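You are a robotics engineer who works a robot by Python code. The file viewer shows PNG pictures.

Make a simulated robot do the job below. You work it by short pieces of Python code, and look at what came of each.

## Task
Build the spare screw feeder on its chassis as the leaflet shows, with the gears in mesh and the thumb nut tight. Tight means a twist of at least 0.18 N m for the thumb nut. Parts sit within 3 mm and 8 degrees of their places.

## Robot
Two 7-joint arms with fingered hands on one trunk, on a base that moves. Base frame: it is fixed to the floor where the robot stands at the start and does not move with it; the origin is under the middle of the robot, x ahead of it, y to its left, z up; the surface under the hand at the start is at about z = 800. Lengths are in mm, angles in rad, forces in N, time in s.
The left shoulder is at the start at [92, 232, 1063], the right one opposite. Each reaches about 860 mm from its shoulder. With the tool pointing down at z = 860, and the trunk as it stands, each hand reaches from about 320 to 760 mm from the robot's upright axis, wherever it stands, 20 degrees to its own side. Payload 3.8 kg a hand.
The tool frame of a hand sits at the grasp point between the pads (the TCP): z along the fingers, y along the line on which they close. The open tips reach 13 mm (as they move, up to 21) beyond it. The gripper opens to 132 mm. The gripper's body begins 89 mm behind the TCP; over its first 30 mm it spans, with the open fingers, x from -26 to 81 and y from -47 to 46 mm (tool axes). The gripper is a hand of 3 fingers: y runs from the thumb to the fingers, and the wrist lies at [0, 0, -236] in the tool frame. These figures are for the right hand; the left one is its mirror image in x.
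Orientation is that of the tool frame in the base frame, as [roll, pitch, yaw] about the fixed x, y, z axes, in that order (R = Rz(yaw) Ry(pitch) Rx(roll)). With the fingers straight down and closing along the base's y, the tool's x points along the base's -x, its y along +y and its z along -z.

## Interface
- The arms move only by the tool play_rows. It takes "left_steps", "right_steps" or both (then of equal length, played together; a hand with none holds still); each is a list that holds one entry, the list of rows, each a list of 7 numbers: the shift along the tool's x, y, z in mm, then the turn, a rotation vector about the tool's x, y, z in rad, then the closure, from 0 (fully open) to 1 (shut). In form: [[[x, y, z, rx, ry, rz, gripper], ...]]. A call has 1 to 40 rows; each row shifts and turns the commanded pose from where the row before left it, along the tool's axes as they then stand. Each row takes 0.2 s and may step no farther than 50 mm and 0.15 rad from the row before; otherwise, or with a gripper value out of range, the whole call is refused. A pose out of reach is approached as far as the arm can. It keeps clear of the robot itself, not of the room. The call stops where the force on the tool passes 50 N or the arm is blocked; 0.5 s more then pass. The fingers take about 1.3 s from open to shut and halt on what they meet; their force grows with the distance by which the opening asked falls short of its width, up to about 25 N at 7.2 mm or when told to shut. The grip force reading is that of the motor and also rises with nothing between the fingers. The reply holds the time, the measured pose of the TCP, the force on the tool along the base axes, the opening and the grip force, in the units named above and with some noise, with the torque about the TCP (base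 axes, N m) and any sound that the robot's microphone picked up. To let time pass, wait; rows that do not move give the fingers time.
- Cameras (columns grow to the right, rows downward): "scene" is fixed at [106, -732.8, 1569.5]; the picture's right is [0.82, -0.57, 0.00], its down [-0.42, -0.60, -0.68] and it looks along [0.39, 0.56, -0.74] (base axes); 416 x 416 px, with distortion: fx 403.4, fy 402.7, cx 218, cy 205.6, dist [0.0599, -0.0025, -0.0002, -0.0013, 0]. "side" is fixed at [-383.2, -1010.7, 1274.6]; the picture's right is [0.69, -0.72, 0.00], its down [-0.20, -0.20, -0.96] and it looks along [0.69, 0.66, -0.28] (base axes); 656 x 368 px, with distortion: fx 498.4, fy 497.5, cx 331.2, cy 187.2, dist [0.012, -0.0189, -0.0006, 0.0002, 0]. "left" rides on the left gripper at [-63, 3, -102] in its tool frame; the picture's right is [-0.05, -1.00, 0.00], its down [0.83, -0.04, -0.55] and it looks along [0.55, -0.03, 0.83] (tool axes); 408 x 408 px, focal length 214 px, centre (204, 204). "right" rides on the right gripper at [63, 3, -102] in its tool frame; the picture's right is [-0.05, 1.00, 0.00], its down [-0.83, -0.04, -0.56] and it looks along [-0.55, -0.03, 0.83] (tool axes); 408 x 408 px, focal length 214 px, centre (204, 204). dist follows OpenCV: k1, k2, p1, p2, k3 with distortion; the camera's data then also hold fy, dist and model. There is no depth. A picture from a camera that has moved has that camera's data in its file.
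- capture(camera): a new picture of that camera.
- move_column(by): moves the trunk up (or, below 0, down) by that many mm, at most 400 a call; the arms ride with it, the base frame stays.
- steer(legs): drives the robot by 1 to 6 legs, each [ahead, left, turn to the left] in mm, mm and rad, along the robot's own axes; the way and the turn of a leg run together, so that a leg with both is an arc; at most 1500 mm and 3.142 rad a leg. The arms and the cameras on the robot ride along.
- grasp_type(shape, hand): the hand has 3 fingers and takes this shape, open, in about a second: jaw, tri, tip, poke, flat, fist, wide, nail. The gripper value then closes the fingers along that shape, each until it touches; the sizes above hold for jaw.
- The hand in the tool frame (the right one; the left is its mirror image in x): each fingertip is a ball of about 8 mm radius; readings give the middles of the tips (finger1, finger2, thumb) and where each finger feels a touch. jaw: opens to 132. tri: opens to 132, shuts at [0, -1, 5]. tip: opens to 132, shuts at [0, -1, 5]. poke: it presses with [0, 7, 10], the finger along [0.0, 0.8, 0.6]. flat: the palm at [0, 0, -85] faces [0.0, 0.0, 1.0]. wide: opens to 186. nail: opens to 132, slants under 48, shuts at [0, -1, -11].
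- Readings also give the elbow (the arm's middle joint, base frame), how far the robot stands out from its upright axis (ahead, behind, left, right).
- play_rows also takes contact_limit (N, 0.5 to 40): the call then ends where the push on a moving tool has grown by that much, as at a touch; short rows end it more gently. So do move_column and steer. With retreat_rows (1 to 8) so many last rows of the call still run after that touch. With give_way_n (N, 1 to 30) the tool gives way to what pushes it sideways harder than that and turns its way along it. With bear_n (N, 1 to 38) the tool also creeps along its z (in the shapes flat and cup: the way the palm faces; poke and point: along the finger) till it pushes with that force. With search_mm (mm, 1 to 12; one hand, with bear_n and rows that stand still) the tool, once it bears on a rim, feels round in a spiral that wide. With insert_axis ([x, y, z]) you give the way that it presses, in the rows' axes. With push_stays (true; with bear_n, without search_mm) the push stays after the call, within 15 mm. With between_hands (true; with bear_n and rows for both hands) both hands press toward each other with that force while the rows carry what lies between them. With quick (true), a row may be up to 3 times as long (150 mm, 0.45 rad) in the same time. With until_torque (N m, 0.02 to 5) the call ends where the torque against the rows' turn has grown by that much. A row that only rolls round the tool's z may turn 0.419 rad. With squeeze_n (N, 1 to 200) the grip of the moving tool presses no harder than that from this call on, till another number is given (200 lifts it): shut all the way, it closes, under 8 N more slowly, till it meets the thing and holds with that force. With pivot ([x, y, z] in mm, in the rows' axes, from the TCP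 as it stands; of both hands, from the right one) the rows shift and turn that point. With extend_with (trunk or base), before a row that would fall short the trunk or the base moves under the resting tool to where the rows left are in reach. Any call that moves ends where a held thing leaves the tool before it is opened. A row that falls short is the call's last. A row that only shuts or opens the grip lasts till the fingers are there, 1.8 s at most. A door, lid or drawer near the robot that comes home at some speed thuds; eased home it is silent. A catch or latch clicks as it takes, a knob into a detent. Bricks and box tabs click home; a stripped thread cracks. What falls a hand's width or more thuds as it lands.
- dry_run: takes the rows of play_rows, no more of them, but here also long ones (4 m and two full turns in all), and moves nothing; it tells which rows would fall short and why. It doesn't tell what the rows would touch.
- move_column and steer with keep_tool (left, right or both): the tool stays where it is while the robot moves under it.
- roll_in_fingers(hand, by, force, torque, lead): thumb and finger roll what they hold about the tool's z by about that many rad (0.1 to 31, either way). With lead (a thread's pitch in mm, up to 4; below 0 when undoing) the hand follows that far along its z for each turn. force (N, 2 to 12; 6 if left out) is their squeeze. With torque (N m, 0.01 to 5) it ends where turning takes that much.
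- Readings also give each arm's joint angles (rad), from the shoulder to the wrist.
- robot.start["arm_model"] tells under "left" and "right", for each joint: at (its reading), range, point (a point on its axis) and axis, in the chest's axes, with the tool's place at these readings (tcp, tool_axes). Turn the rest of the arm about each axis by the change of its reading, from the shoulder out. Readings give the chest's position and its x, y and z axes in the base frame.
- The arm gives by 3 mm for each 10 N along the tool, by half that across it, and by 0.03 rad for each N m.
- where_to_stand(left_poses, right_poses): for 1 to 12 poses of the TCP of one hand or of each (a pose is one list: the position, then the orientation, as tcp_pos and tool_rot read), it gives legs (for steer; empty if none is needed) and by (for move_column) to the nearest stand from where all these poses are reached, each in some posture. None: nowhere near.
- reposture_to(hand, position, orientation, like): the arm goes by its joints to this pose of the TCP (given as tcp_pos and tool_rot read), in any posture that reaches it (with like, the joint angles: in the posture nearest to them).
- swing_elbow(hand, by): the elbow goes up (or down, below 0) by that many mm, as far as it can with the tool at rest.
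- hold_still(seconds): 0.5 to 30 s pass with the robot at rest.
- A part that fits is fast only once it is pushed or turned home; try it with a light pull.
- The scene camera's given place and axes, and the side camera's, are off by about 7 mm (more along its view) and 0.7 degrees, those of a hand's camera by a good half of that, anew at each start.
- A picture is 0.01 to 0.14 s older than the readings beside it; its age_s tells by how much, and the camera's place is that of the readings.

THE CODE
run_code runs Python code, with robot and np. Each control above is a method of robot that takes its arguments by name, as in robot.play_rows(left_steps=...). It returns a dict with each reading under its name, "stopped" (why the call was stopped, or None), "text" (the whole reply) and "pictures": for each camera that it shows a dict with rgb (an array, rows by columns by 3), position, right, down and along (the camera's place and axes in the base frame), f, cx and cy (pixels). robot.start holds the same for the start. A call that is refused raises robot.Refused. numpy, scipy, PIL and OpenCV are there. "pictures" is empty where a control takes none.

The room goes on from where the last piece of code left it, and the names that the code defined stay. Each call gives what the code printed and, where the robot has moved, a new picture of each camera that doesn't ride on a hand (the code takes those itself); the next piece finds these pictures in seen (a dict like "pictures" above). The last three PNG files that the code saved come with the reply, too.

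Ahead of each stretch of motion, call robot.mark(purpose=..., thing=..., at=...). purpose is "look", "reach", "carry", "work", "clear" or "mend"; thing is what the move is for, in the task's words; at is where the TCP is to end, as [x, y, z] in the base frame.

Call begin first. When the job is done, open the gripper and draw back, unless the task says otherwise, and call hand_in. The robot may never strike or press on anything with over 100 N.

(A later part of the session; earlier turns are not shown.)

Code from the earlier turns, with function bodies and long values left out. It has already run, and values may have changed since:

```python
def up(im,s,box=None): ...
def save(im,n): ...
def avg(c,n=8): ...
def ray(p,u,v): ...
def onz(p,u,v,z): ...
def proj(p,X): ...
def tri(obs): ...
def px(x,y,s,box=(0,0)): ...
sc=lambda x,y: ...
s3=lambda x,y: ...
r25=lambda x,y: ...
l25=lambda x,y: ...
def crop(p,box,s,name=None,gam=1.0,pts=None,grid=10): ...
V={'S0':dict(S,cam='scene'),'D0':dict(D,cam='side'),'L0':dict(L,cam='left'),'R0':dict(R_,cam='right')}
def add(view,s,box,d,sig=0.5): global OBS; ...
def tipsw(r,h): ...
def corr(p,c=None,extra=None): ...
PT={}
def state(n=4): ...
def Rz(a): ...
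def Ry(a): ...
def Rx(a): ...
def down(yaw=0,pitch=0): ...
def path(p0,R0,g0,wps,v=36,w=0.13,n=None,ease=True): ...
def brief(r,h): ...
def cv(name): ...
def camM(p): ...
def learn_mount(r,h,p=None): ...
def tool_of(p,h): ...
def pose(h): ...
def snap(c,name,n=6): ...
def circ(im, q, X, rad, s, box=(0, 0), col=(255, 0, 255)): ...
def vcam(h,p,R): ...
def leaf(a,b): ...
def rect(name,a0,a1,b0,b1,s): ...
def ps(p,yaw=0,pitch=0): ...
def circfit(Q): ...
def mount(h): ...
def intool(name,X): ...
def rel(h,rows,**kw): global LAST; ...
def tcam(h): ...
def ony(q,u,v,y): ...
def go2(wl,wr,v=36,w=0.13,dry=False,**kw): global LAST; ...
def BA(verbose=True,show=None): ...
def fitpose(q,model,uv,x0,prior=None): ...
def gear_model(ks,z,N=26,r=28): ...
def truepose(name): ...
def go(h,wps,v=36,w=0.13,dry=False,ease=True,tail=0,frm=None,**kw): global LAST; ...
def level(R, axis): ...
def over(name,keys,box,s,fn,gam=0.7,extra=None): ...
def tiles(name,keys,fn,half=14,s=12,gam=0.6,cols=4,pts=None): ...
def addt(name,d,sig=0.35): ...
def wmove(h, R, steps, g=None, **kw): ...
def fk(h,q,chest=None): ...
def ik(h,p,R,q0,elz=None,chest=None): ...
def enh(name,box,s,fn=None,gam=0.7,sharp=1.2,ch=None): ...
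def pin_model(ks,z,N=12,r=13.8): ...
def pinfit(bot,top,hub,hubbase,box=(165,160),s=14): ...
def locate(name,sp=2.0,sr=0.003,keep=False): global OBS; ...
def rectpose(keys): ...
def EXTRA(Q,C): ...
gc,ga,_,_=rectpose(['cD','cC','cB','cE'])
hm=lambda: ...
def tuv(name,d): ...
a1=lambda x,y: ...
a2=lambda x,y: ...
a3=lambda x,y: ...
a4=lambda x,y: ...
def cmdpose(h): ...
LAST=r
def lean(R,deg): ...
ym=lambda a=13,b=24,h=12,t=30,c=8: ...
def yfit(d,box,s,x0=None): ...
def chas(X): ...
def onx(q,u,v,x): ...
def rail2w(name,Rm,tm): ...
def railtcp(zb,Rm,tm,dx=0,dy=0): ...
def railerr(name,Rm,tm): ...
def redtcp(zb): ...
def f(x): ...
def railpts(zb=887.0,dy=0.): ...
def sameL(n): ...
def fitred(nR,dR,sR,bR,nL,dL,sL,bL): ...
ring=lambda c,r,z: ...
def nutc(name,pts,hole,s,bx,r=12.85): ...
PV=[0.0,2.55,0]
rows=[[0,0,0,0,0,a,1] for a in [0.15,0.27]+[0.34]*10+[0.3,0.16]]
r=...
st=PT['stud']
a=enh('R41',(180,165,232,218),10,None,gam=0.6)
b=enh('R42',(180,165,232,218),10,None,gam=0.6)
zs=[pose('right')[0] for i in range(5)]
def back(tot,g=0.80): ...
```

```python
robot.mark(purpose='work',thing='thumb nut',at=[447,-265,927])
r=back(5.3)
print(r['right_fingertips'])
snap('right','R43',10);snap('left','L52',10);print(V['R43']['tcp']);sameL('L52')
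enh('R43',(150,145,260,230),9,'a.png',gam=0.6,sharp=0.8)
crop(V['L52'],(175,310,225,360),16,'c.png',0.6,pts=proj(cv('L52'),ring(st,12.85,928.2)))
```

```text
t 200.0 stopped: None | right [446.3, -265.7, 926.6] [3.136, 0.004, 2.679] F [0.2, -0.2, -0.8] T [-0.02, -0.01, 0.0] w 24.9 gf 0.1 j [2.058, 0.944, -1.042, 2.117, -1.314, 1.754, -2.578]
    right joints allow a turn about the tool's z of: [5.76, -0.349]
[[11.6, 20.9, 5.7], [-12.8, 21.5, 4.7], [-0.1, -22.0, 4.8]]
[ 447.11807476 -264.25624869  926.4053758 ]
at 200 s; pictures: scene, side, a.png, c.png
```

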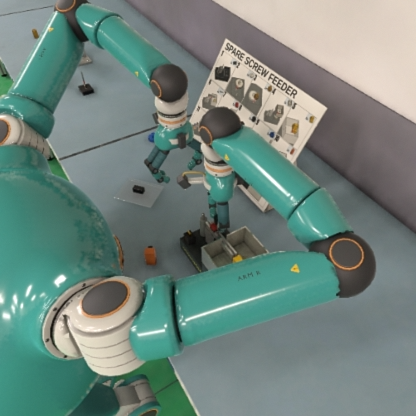

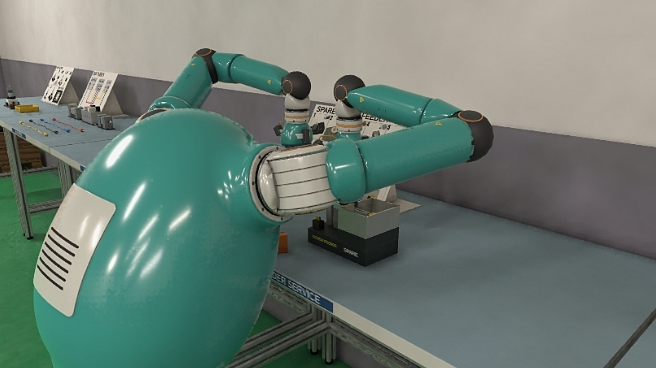

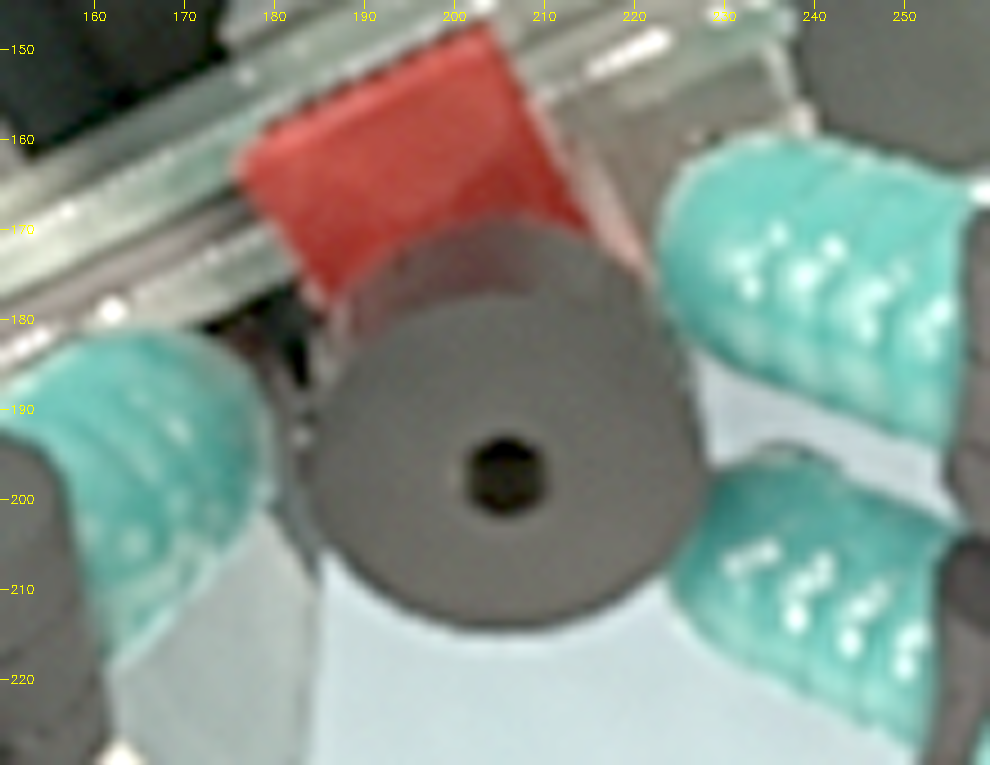

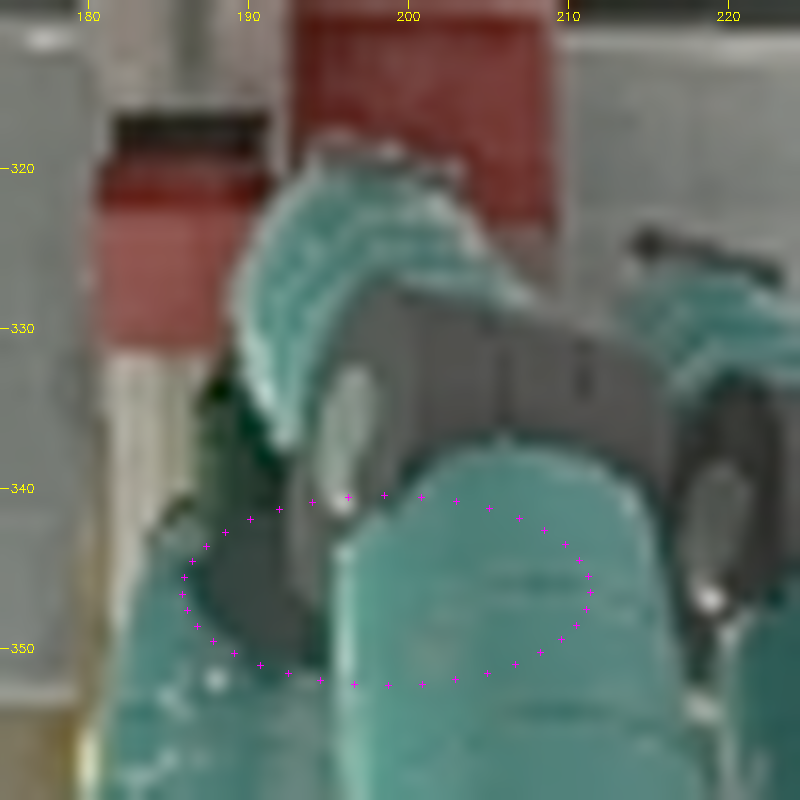

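```python
def turn(tot,tq=0.15,sq=13):
    r=rel('right',[[0,0,0,0,0,0,1]],squeeze_n=sq)
    n=int(np.ceil((tot-0.45)/0.40));a=(tot-0.45)/n
    y0=r['right_tool_rot'][2]
    r=rel('right',[[0,0,0,0,0,0.25,1]]+[[0,0,0,0,0,a,1]]*n+[[0,0,0,0,0,0.2,1]],pivot=PV,bear_n=2.5,until_torque=tq)
    print('   turned',round((y0-r['right_tool_rot'][2])%(2*np.pi),2),'z',r['right_tcp_pos'][2],pose('right')[0].round(2))
    return r
r=turn(5.3)
snap('right','R44',6);snap('left','L53',8);sameL('L53')
if not r['stopped']:
    r=back(5.3)
    snap('right','R45',8);snap('left','L54',10);sameL('L54');print(V['R45']['tcp'])
    enh('R45',(150,145,260,230),9,'a.png',gam=0.6,sharp=0.8)
    save(np.hstack([crop(V[n],(175,310,225,360),12,None,0.6,pts=proj(cv(n),ring(st,12.85,928.2))) for n in('L53','L54')]),'c.png')
```

```text
t 200.9 stopped: None | right [447.1, -265.0, 926.3] [3.139, 0.003, 2.674] F [-0.1, 1.7, 0.8] T [-0.02, 0.02, 0.02] w 17.2 gf 12.8 j [2.058, 0.944, -1.042, 2.119, -1.316, 1.752, -2.573]
    right_mean force: [0.27, 0.51, -0.04]
    right_touch: [[8.9, 12.6, 4.4], [-8.6, 11.3, 5.1], [-1.0, -10.7, 4.1]]
    right joints allow a turn about the tool's z of: [5.76, -0.349]
t 204.5 stopped: None | right [449.3, -264.8, 924.4] [3.141, 0.001, -2.627] F [-1.4, 3.2, 0.8] T [0.09, 0.04, 0.03] w 17.2 gf 12.9 j [2.347, 1.03, -1.41, 2.115, -1.204, 1.489, 2.635]
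    right_touch: [[9.5, 12.2, 5.2], [-9.6, 11.8, 4.9], [0.2, -9.8, 4.0]]
    right joints allow a turn about the tool's z of: [0.349, -5.76]
   turned 5.3 z 924.4 [ 448.27 -265.11  924.74]
t 208.6 stopped: None | right [445.8, -264.3, 923.8] [3.139, 0.005, 2.678] F [0.1, -0.1, 0.4] T [0.02, 0.02, 0.02] w 25.9 gf 0.1 j [2.033, 0.934, -1.04, 2.121, -1.333, 1.756, -2.574]
    right joints allow a turn about the tool's z of: [5.76, -0.349]
[ 447.23166086 -265.47762321  924.70354849]
at 209 s; pictures: scene, side, a.png, c.png
```

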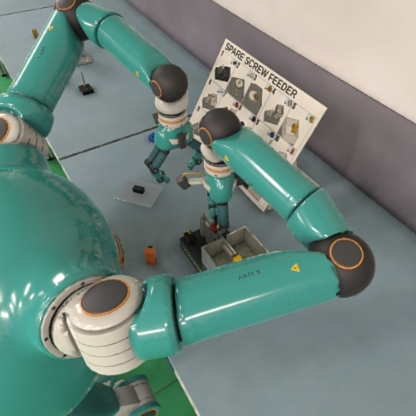

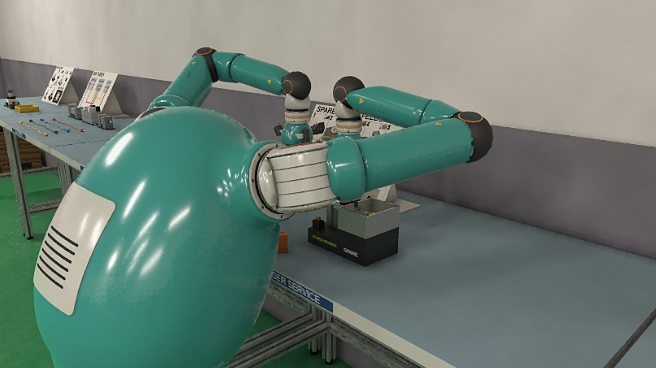

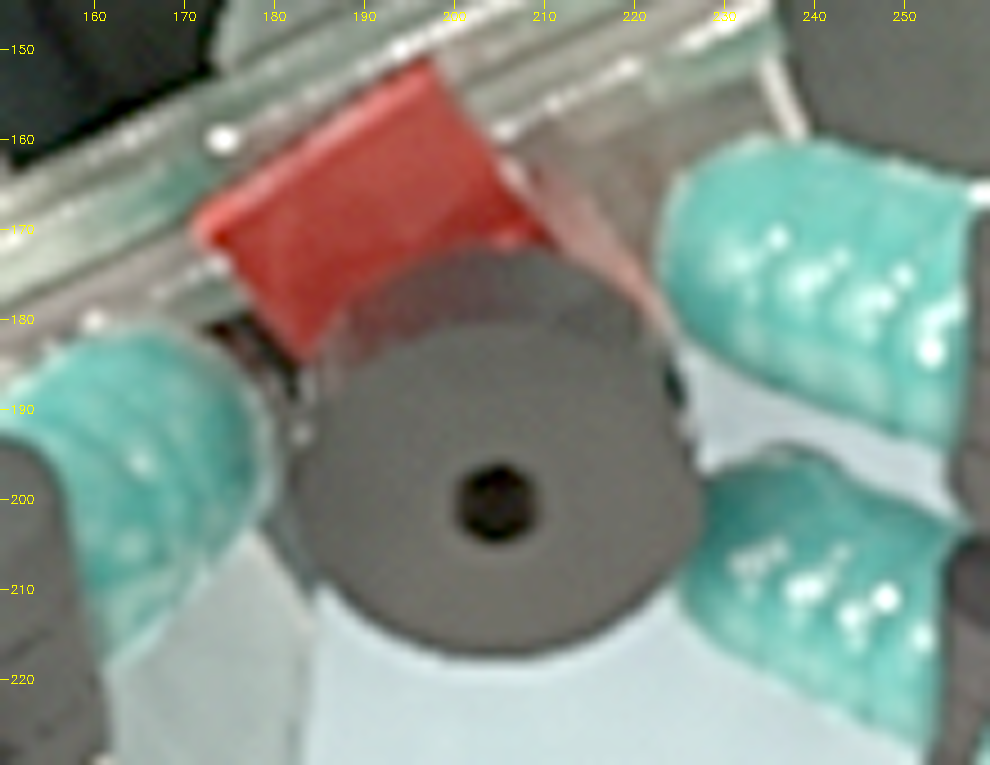

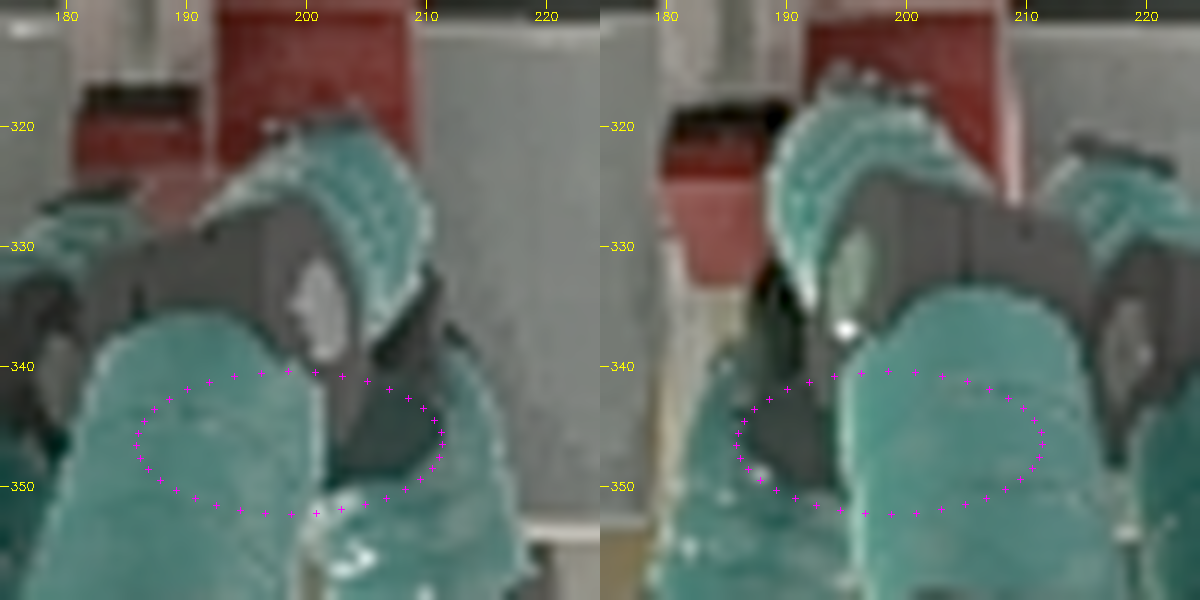

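```python
q=cv('L54');tp,tR=V['R45']['tcp'],V['R45']['R'];print(tp,LAST['right_fingertips'])
def ony(q,u,v,y):
    o,d=ray(q,u,v);return o+d*(y-o[1])/d[1]
for y in(-233,-237,-241): print('nail',ony(q,194.5,314.6,y).round(1))
print('clamp top near edge L48',ony(cv('L48'),200,322.6,st[1]+9.85).round(1),'far',ony(cv('L48'),205,332,st[1]-9.85).round(1),'bottom',ony(cv('L48'),200,310.4,st[1]+9.85).round(1))
print('nut L50 top near',ony(cv('L50'),199,340.2,st[1]+12.85).round(1),'bottom near',ony(cv('L50'),199,327.4,st[1]+12.85).round(1))
tips=np.array(LAST['right_fingertips'])
W=[tp+tR@t_ for t_ in tips];print(np.round(W,1))
enh('L54',(160,295,240,360),14,'a.png',gam=0.6,sharp=0.5)
over('L54',[],(160,295,240,360),14,'b.png',gam=0.6,extra=W+[w-[0,0,8] for w in W])
snap('side','D8',12);snap('scene','S4',12)
u,v=proj(cv('S4'),st)[0].astype(int);enh('S4',(u-25,v-25,u+25,v+25),16,'c.png',sharp=0.6)
```

```text
[ 447.23166086 -265.47762321  924.70354849] [[11.4, 21.1, 5.4], [-12.9, 21.4, 5.0], [-0.2, -21.3, 4.0]]
nail [ 444.1 -233.   911.9]
nail [ 443.9 -237.   909.7]
nail [ 443.8 -241.   907.4]
clamp top near edge L48 [ 449.4 -252.8  909.5] far [ 454.8 -272.5  909.5] bottom [ 449.3 -252.8  896.1]
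nut L50 top near [ 448.6 -249.8  927.9] bottom near [ 448.5 -249.8  915.9]
[[ 446.5 -241.5  919.3]
 [ 468.3 -252.1  919.7]
 [ 437.9 -284.6  920.7]]
at 209 s; pictures: a.png, b.png, c.png
```

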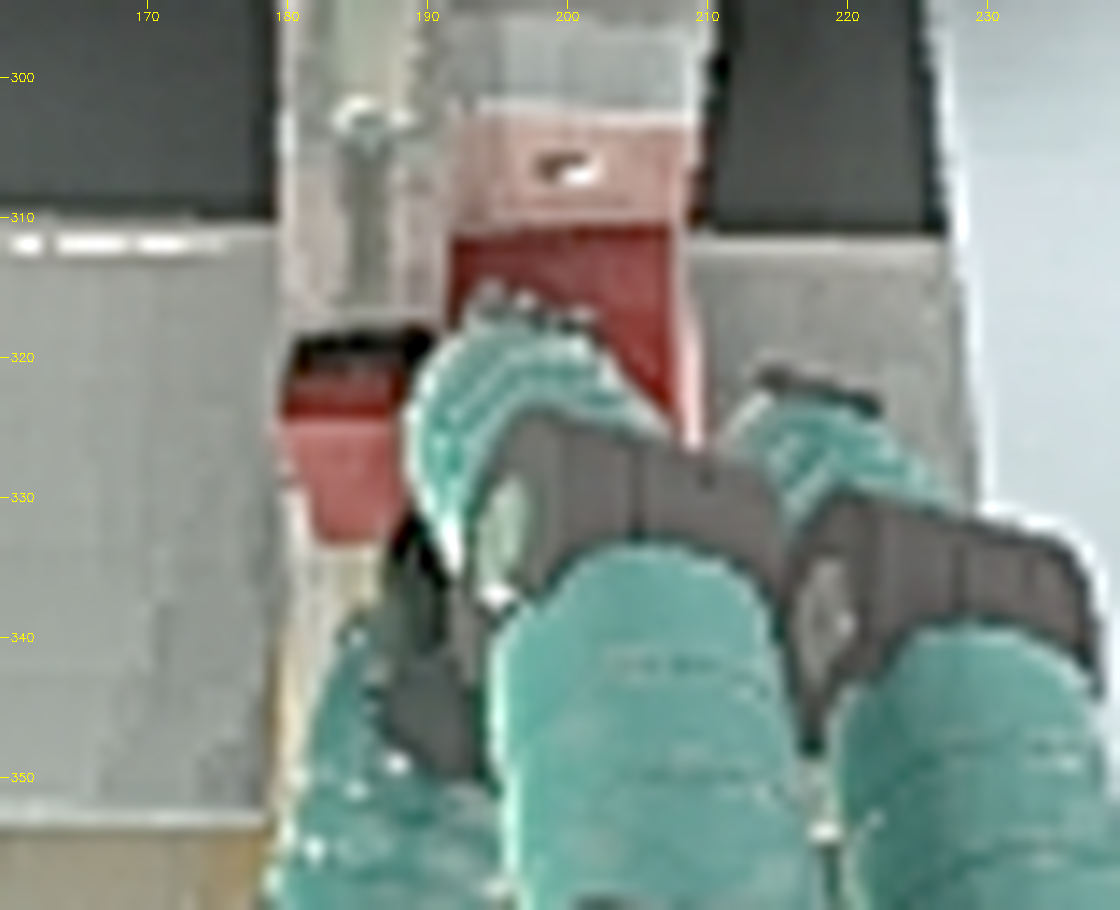

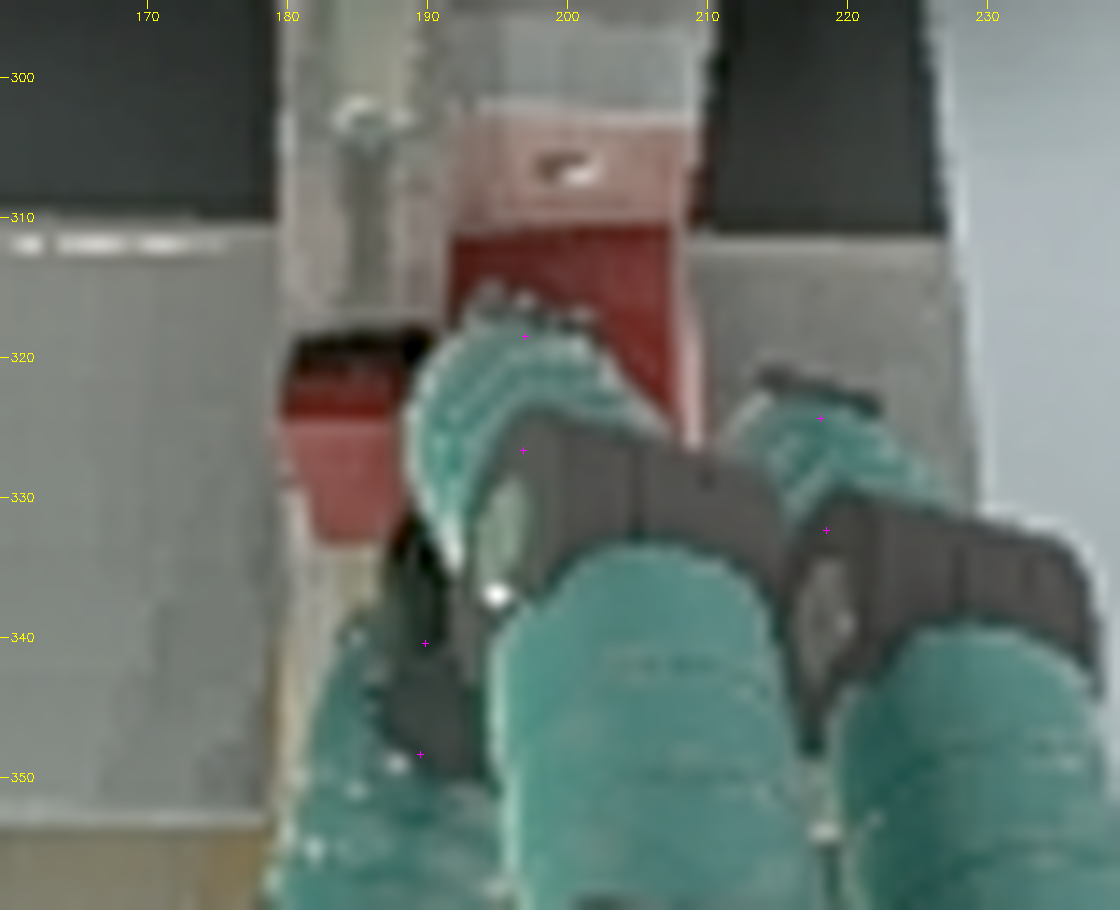

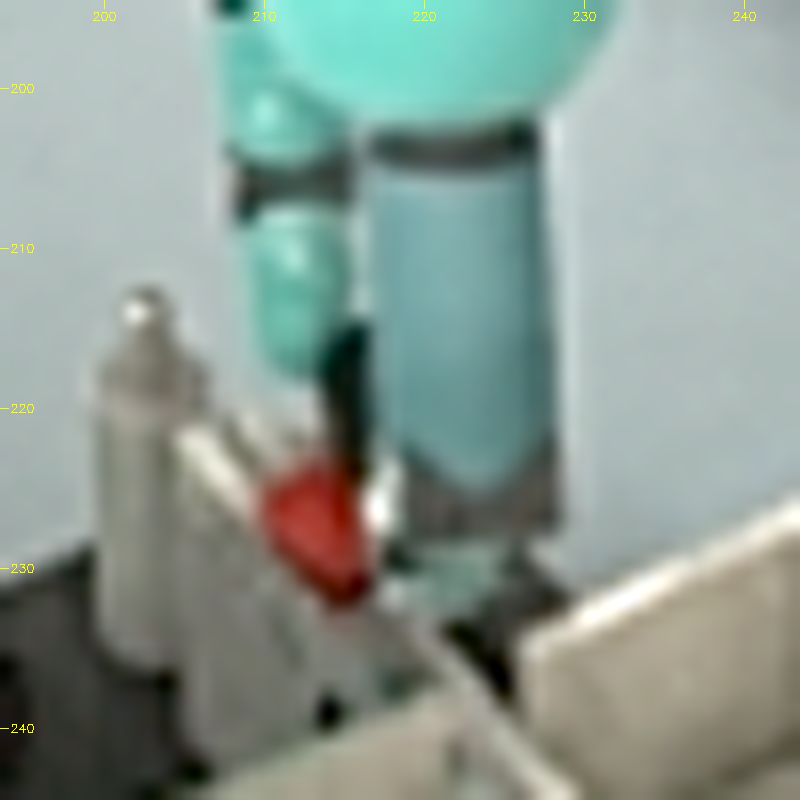

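```python
def cyc(tot=5.3,tq=0.1,sq=9,g=0.80,pre=None,ret=True):
    n=int(np.ceil((tot-0.45)/0.41));a=(tot-0.45)/n
    rows=([] if pre is None else [[*pre,0,0,0,g]])+[[0,0,0,0,0,0,1],[0,0,0,0,0,0.25,1]]+[[0,0,0,0,0,a,1]]*n+[[0,0,0,0,0,0.2,1]]
    y0=LAST['right_tool_rot'][2]
    r=rel('right',rows,pivot=PV,until_torque=tq,squeeze_n=sq)
    print('   turned',round((y0-r['right_tool_rot'][2])%(2*np.pi),2),pose('right')[0].round(2))
    if not r['stopped'] and ret: r=back(tot,g)
    return r
robot.mark(purpose='work',thing='thumb nut',at=[447,-265,925.8])
r=cyc(pre=[-0.5,-0.5,-1.7])
snap('right','R46',8);snap('left','L55',10);sameL('L55');print(V['R46']['tcp'])
enh('R46',(150,145,260,230),9,'a.png',gam=0.6,sharp=0.8)
save(np.hstack([crop(V[n],(175,305,225,360),12,None,0.6,pts=proj(cv(n),ring(st,12.85,928.2))) for n in('L54','L55')]),'c.png')
```

```text
t 212.8 stopped: None | right [448.7, -265.6, 925.4] [3.142, 0.005, -2.625] F [-1.5, 3.3, 0.1] T [0.02, -0.02, 0.02] w 18.2 gf 8.4 j [2.45, 1.04, -1.552, 2.121, -1.169, 1.391, 2.599]
    right_touch: [[9.1, 13.1, 5.7], [-9.1, 11.5, 5.6], [0.5, -9.9, 3.2]]
    right joints allow a turn about the tool's z of: [0.698, -5.76]
   turned 5.3 [ 448.48 -264.12  926.74]
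t 217.3 stopped: None | right [447.1, -267.3, 925.6] [3.14, 0.002, 2.675] F [0.6, 0.4, -0.4] T [-0.01, 0.0, 0.04] w 27.2 gf 0.1 j [2.028, 0.93, -1.018, 2.114, -1.328, 1.775, -2.573]
    right joints allow a turn about the tool's z of: [5.76, -0.349]
[ 446.80049715 -267.00780956  927.47965624]
at 217 s; pictures: scene, side, a.png, c.png
```

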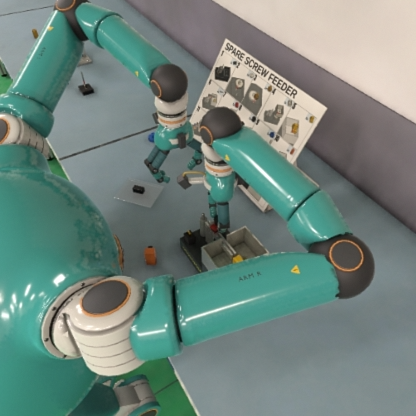

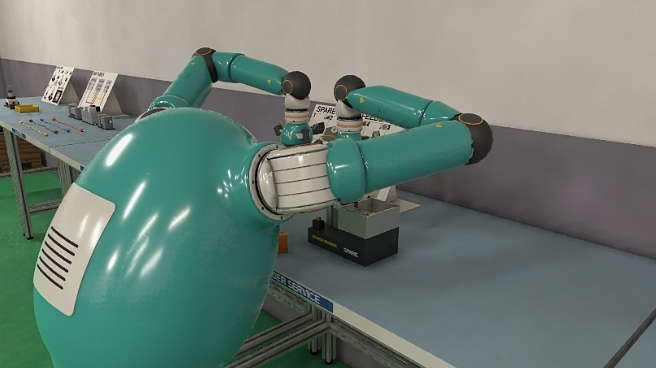

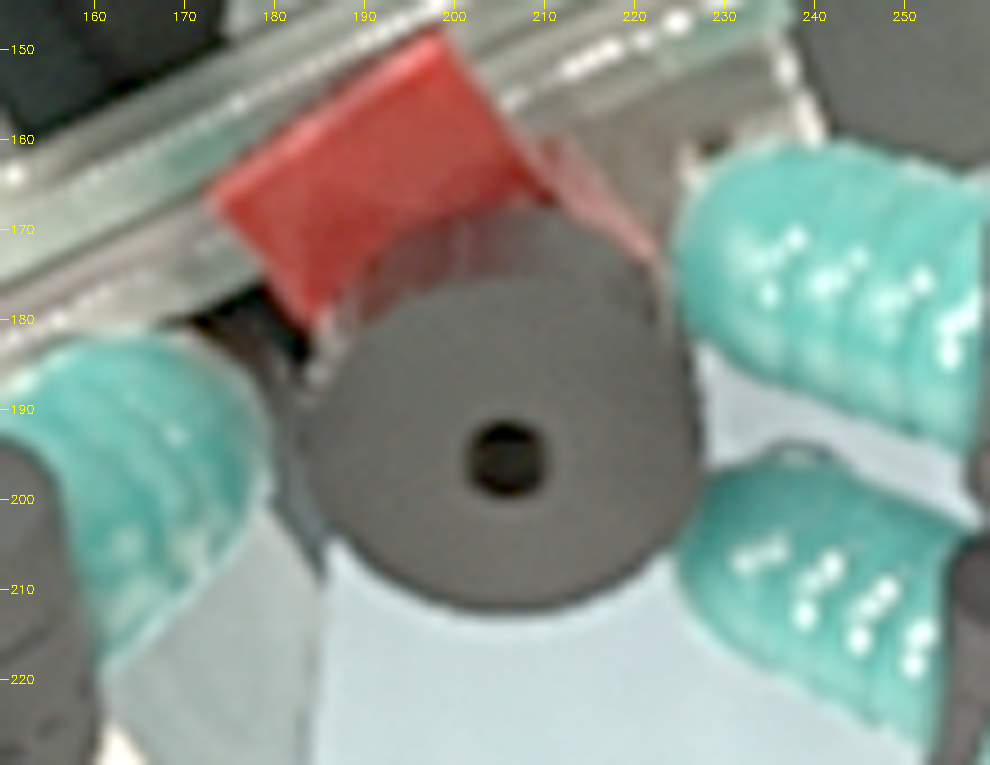

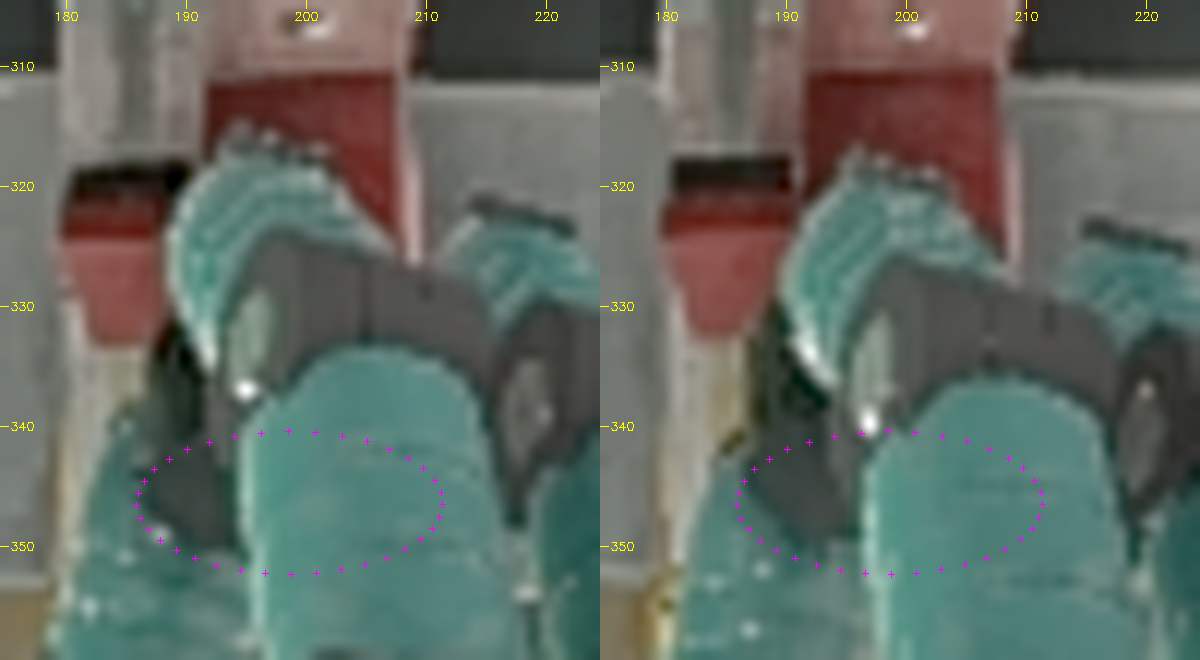

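```python
ims=[]
for i in range(3):
    r=cyc()
    n='L%d'%(56+i);snap('left',n,10);sameL(n)
    ims.append(crop(V[n],(177,305,215,356),10,None,0.6,pts=proj(cv(n),ring(st,12.85,921.5))))
    if r['stopped']: break
save(np.hstack(ims),'c.png')
snap('right','R47',8);print(V['R47']['tcp'])
enh('R47',(150,145,260,230),9,'a.png',gam=0.6,sharp=0.8)
```

```text
t 221.3 stopped: None | right [450.7, -263.6, 924.0] [-3.141, 0.005, -2.63] F [-1.3, 3.3, 0.1] T [0.07, 0.06, 0.0] w 17.5 gf 8.7 j [2.454, 1.038, -1.55, 2.119, -1.168, 1.395, 2.604]
    right_touch: [[9.5, 13.5, 5.0], [-8.1, 12.0, 5.0], [-0.4, -9.4, 4.3]]
    right joints allow a turn about the tool's z of: [0.698, -5.76]
   turned 5.3 [ 448.89 -264.2   925.71]
t 225.4 stopped: None | right [446.9, -267.2, 927.0] [3.139, 0.002, 2.678] F [-0.4, 0.0, 0.4] T [-0.02, 0.0, -0.01] w 24.6 gf 0.1 j [2.026, 0.934, -1.018, 2.121, -1.328, 1.772, -2.573]
    right joints allow a turn about the tool's z of: [5.76, -0.349]
t 229.8 stopped: stopped in row 15 (right hand): the torque grew by the amount asked; the commanded pose is now the measured one | right [448.9, -265.7, 924.6] [3.14, 0.001, -2.609] F [-0.6, 1.7, 0.7] T [0.03, 0.06, 0.12] w 17.6 gf 9.2 j [2.449, 1.038, -1.546, 2.119, -1.168, 1.395, 2.581]
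    right_touch: [[7.7, 11.8, 5.4], [-7.2, 13.7, 4.8], [1.1, -10.2, 4.1]]
    right joints allow a turn about the tool's z of: [0.698, -5.76]
    stopped in row 15 (right hand): the torque grew by the amount asked; the commanded pose is now the measured one
   turned 5.29 [ 448.39 -264.86  926.71]
[ 448.39105149 -264.86381354  926.70554182]
at 230 s; pictures: scene, side, c.png, a.png
```

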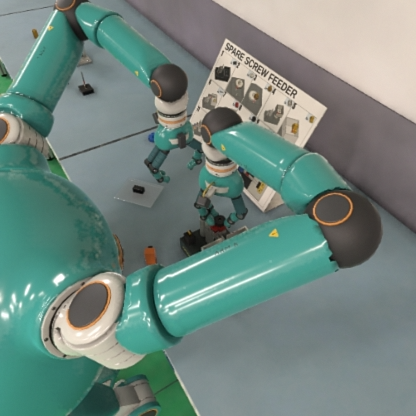

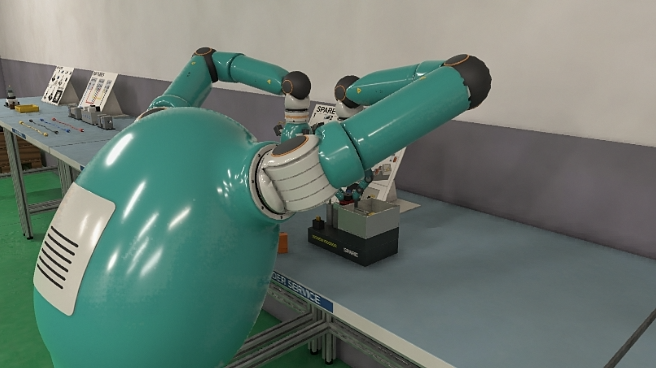

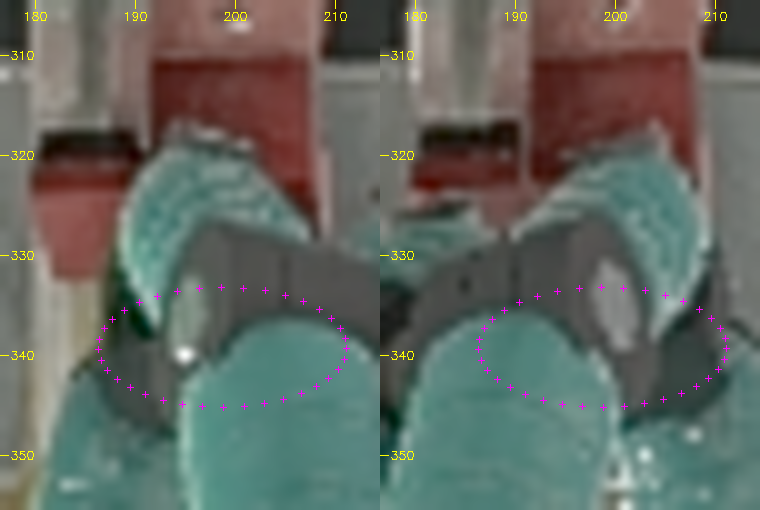

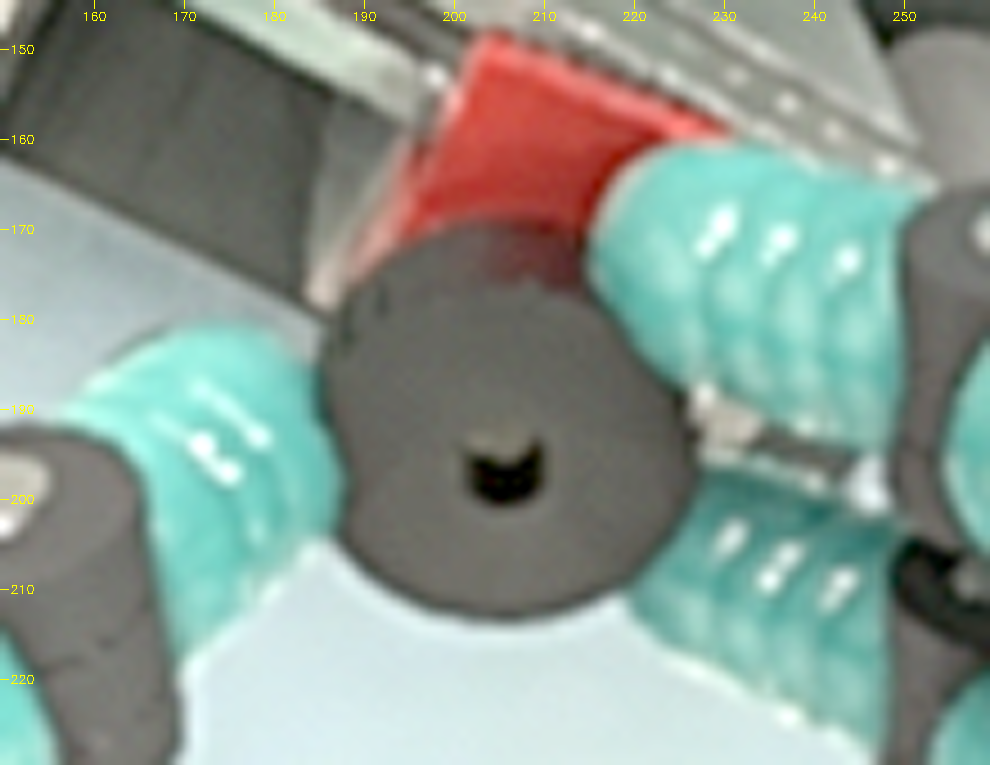

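```python
enh('R47',(130,95,280,205),7,'a.png',gam=0.7,sharp=0.8)
enh('R46',(130,115,260,205),8,'b.png',gam=0.7,sharp=0.8)
enh('L57',(172,290,222,335),20,'c.png',gam=0.7,sharp=0.5)
```

```text
at 230 s; pictures: a.png, b.png, c.png
```

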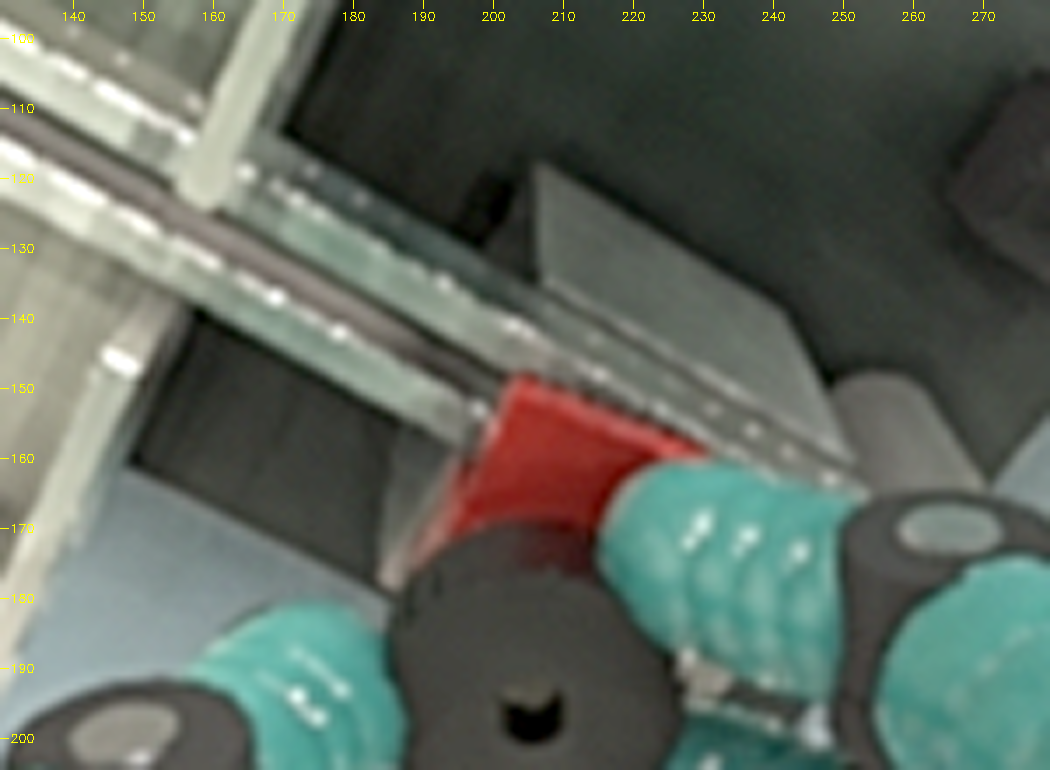

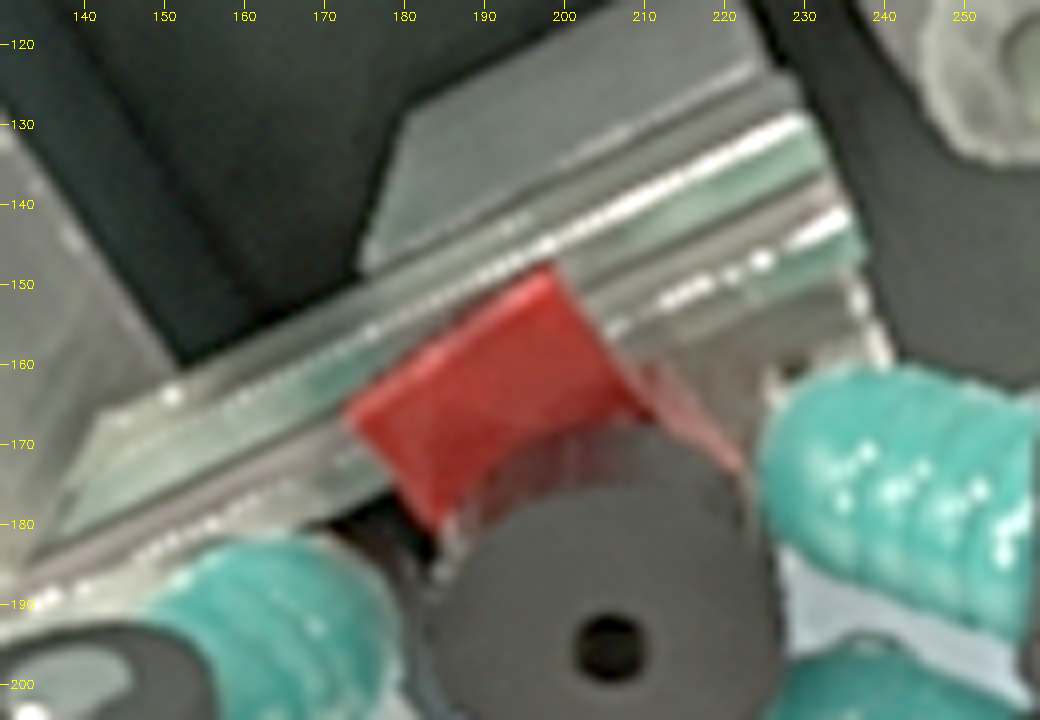

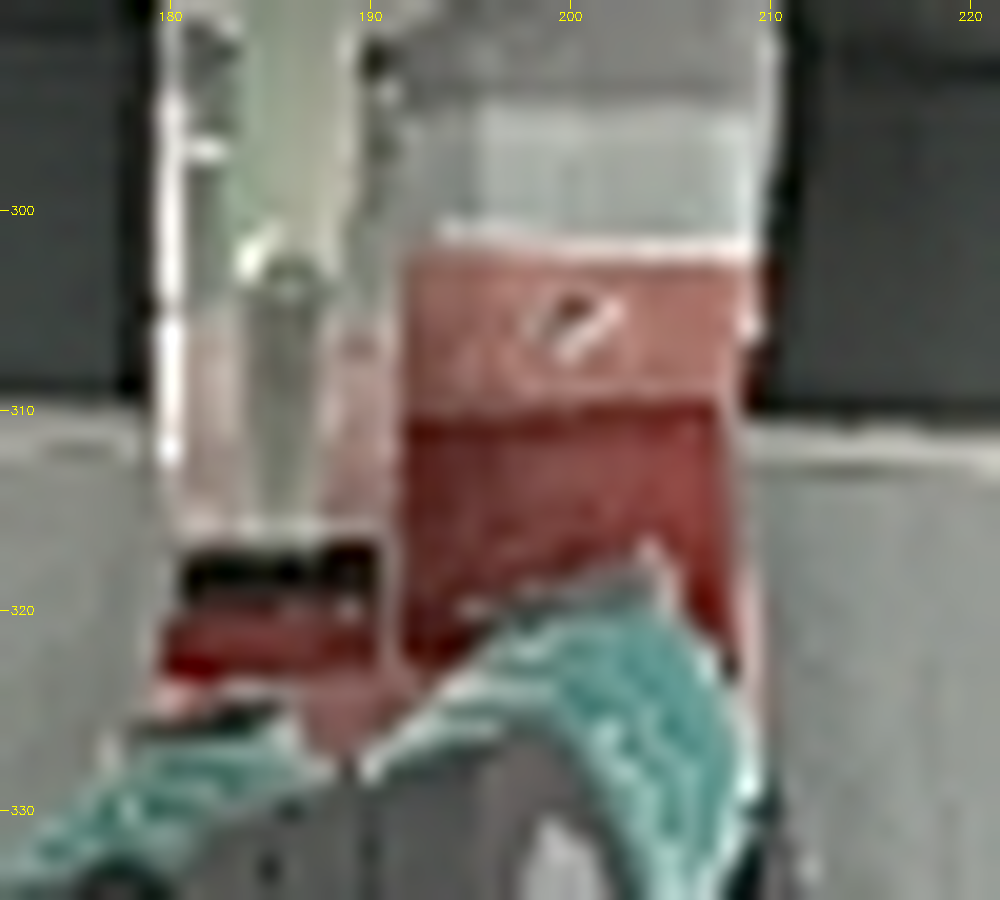

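```python
def ang(name,a,b,s,bx,z):
    q=cv(name);A=onz(q,*px(*a,s,bx),z);B=onz(q,*px(*b,s,bx),z);d=B-A
    return round((np.degrees(np.arctan2(d[1],d[0]))-ga+45)%90-45,1),round(np.linalg.norm(d),1),A.round(1),B.round(1)
print('R47 rail',ang('R47',(0,148),(480,410),7,(130,95),902.5),ang('R47',(0,42),(830,480),7,(130,95),902.5))
print('R47 block',ang('R47',(545,282),(850,455),7,(130,95),887.5))
print('R47 nose end',ang('R47',(515,388),(690,458),7,(130,95),909.5),'side',ang('R47',(513,388),(455,530),7,(130,95),909.5))
print('R46 rail',ang('R46',(330,352),(800,122),8,(130,115),902.5),ang('R46',(40,600),(840,217),8,(130,115),902.5))
print('R46 block',ang('R46',(368,255),(760,62),8,(130,115),887.5))
print('R46 nose end',ang('R46',(346,425),(552,277),8,(130,115),909.5),'sides',ang('R46',(346,425),(436,535),8,(130,115),909.5),ang('R46',(552,277),(646,418),8,(130,115),909.5))
# earlier, before the graze
print('R43 nose end',ang('R43',(236,170),(492,36),9,(150,145),909.5))
```

```text
R47 rail (np.float64(0.3), np.float64(44.2), array([ 431.8, -319. ,  902.5]), array([ 433.8, -274.8,  902.5])) (np.float64(2.2), np.float64(77.9), array([ 424.2, -321.2,  902.5]), array([ 425.1, -243.3,  902.5]))
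R47 block (np.float64(1.0), np.float64(35.6), array([ 424.9, -272.7,  887.5]), array([ 426.1, -237. ,  887.5]))
R47 nose end (np.float64(7.7), np.float64(16.3), array([ 428.3, -274.2,  909.5]), array([ 427. , -258. ,  909.5])) side (np.float64(8.5), np.float64(13.9), array([ 428.4, -274.3,  909.5]), array([ 442.2, -273. ,  909.5]))
R46 rail (np.float64(-0.7), np.float64(40.3), array([ 425.1, -277.3,  902.5]), array([ 427.7, -237. ,  902.5])) (np.float64(-0.4), np.float64(74.8), array([ 431.3, -312.1,  902.5]), array([ 435.6, -237.5,  902.5]))
R46 block (np.float64(-1.2), np.float64(36.5), array([ 423.6, -274.5,  887.5]), array([ 426.2, -238.1,  887.5]))
R46 nose end (np.float64(9.2), np.float64(19.9), array([ 428.7, -277.2,  909.5]), array([ 426.6, -257.4,  909.5])) sides (np.float64(6.9), np.float64(11.5), array([ 428.7, -277.2,  909.5]), array([ 440.3, -276.4,  909.5])) (np.float64(5.3), np.float64(13.2), array([ 426.6, -257.4,  909.5]), array([ 439.8, -256.9,  909.5]))
R43 nose end (np.float64(1.3), np.float64(19.5), array([ 427.3, -270.9,  909.5]), array([ 427.9, -251.4,  909.5]))
at 230 s; pictures: none, as the robot has not moved
```

```python
robot.mark(purpose='mend',thing='red clamp',at=[446.5,-264.5,918.5])
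r=rel('right',[[0,0,0,0,0,-0.17,1],[0,0,0,0,0,-0.15,1]],pivot=PV)
r=back(4.88)
r=rel('right',[[0,0,3.5,0,0,0,0.8],[0,0,3,0,0,0,0.8]],contact_limit=3)
print(r['right_fingertips'])
snap('right','R48',8);snap('left','L58',10);sameL('L58');print(V['R48']['tcp'])
enh('R48',(130,115,260,230),8,'a.png',gam=0.7,sharp=0.8)
enh('L58',(165,295,235,355),14,'c.png',gam=0.7,sharp=0.5)
```

```text
t 230.6 stopped: None | right [450.3, -264.6, 925.6] [3.137, 0.001, -2.295] F [-0.9, 2.9, 0.1] T [0.02, 0.04, -0.15] w 17.6 gf 9.0 j [2.409, 1.037, -1.499, 2.114, -1.18, 1.426, 2.278]
    right_touch: [[8.0, 13.1, 5.5], [-8.7, 12.3, 4.9], [-1.0, -9.5, 4.2]]
    right joints allow a turn about the tool's z of: [0.873, -5.411]
t 234.4 stopped: None | right [447.1, -264.5, 925.9] [3.141, -0.004, 2.593] F [-0.5, 0.2, 0.8] T [0.01, 0.01, 0.0] w 25.6 gf 0.1 j [2.009, 0.923, -1.004, 2.115, -1.335, 1.784, -2.487]
    right joints allow a turn about the tool's z of: [5.585, -0.524]
t 235.3 stopped: None | right [445.8, -265.6, 919.4] [-3.141, -0.002, 2.59] F [0.9, 0.2, -0.6] T [0.01, 0.04, 0.02] w 25.6 gf 0.0 j [1.995, 0.927, -1.026, 2.124, -1.354, 1.763, -2.487]
    right joints allow a turn about the tool's z of: [5.585, -0.524]
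[[12.2, 20.7, 6.1], [-12.5, 20.8, 5.7], [-0.1, -22.7, 3.7]]
[ 445.5878769  -264.6171193   918.74545955]
at 235 s; pictures: scene, side, a.png, c.png
```

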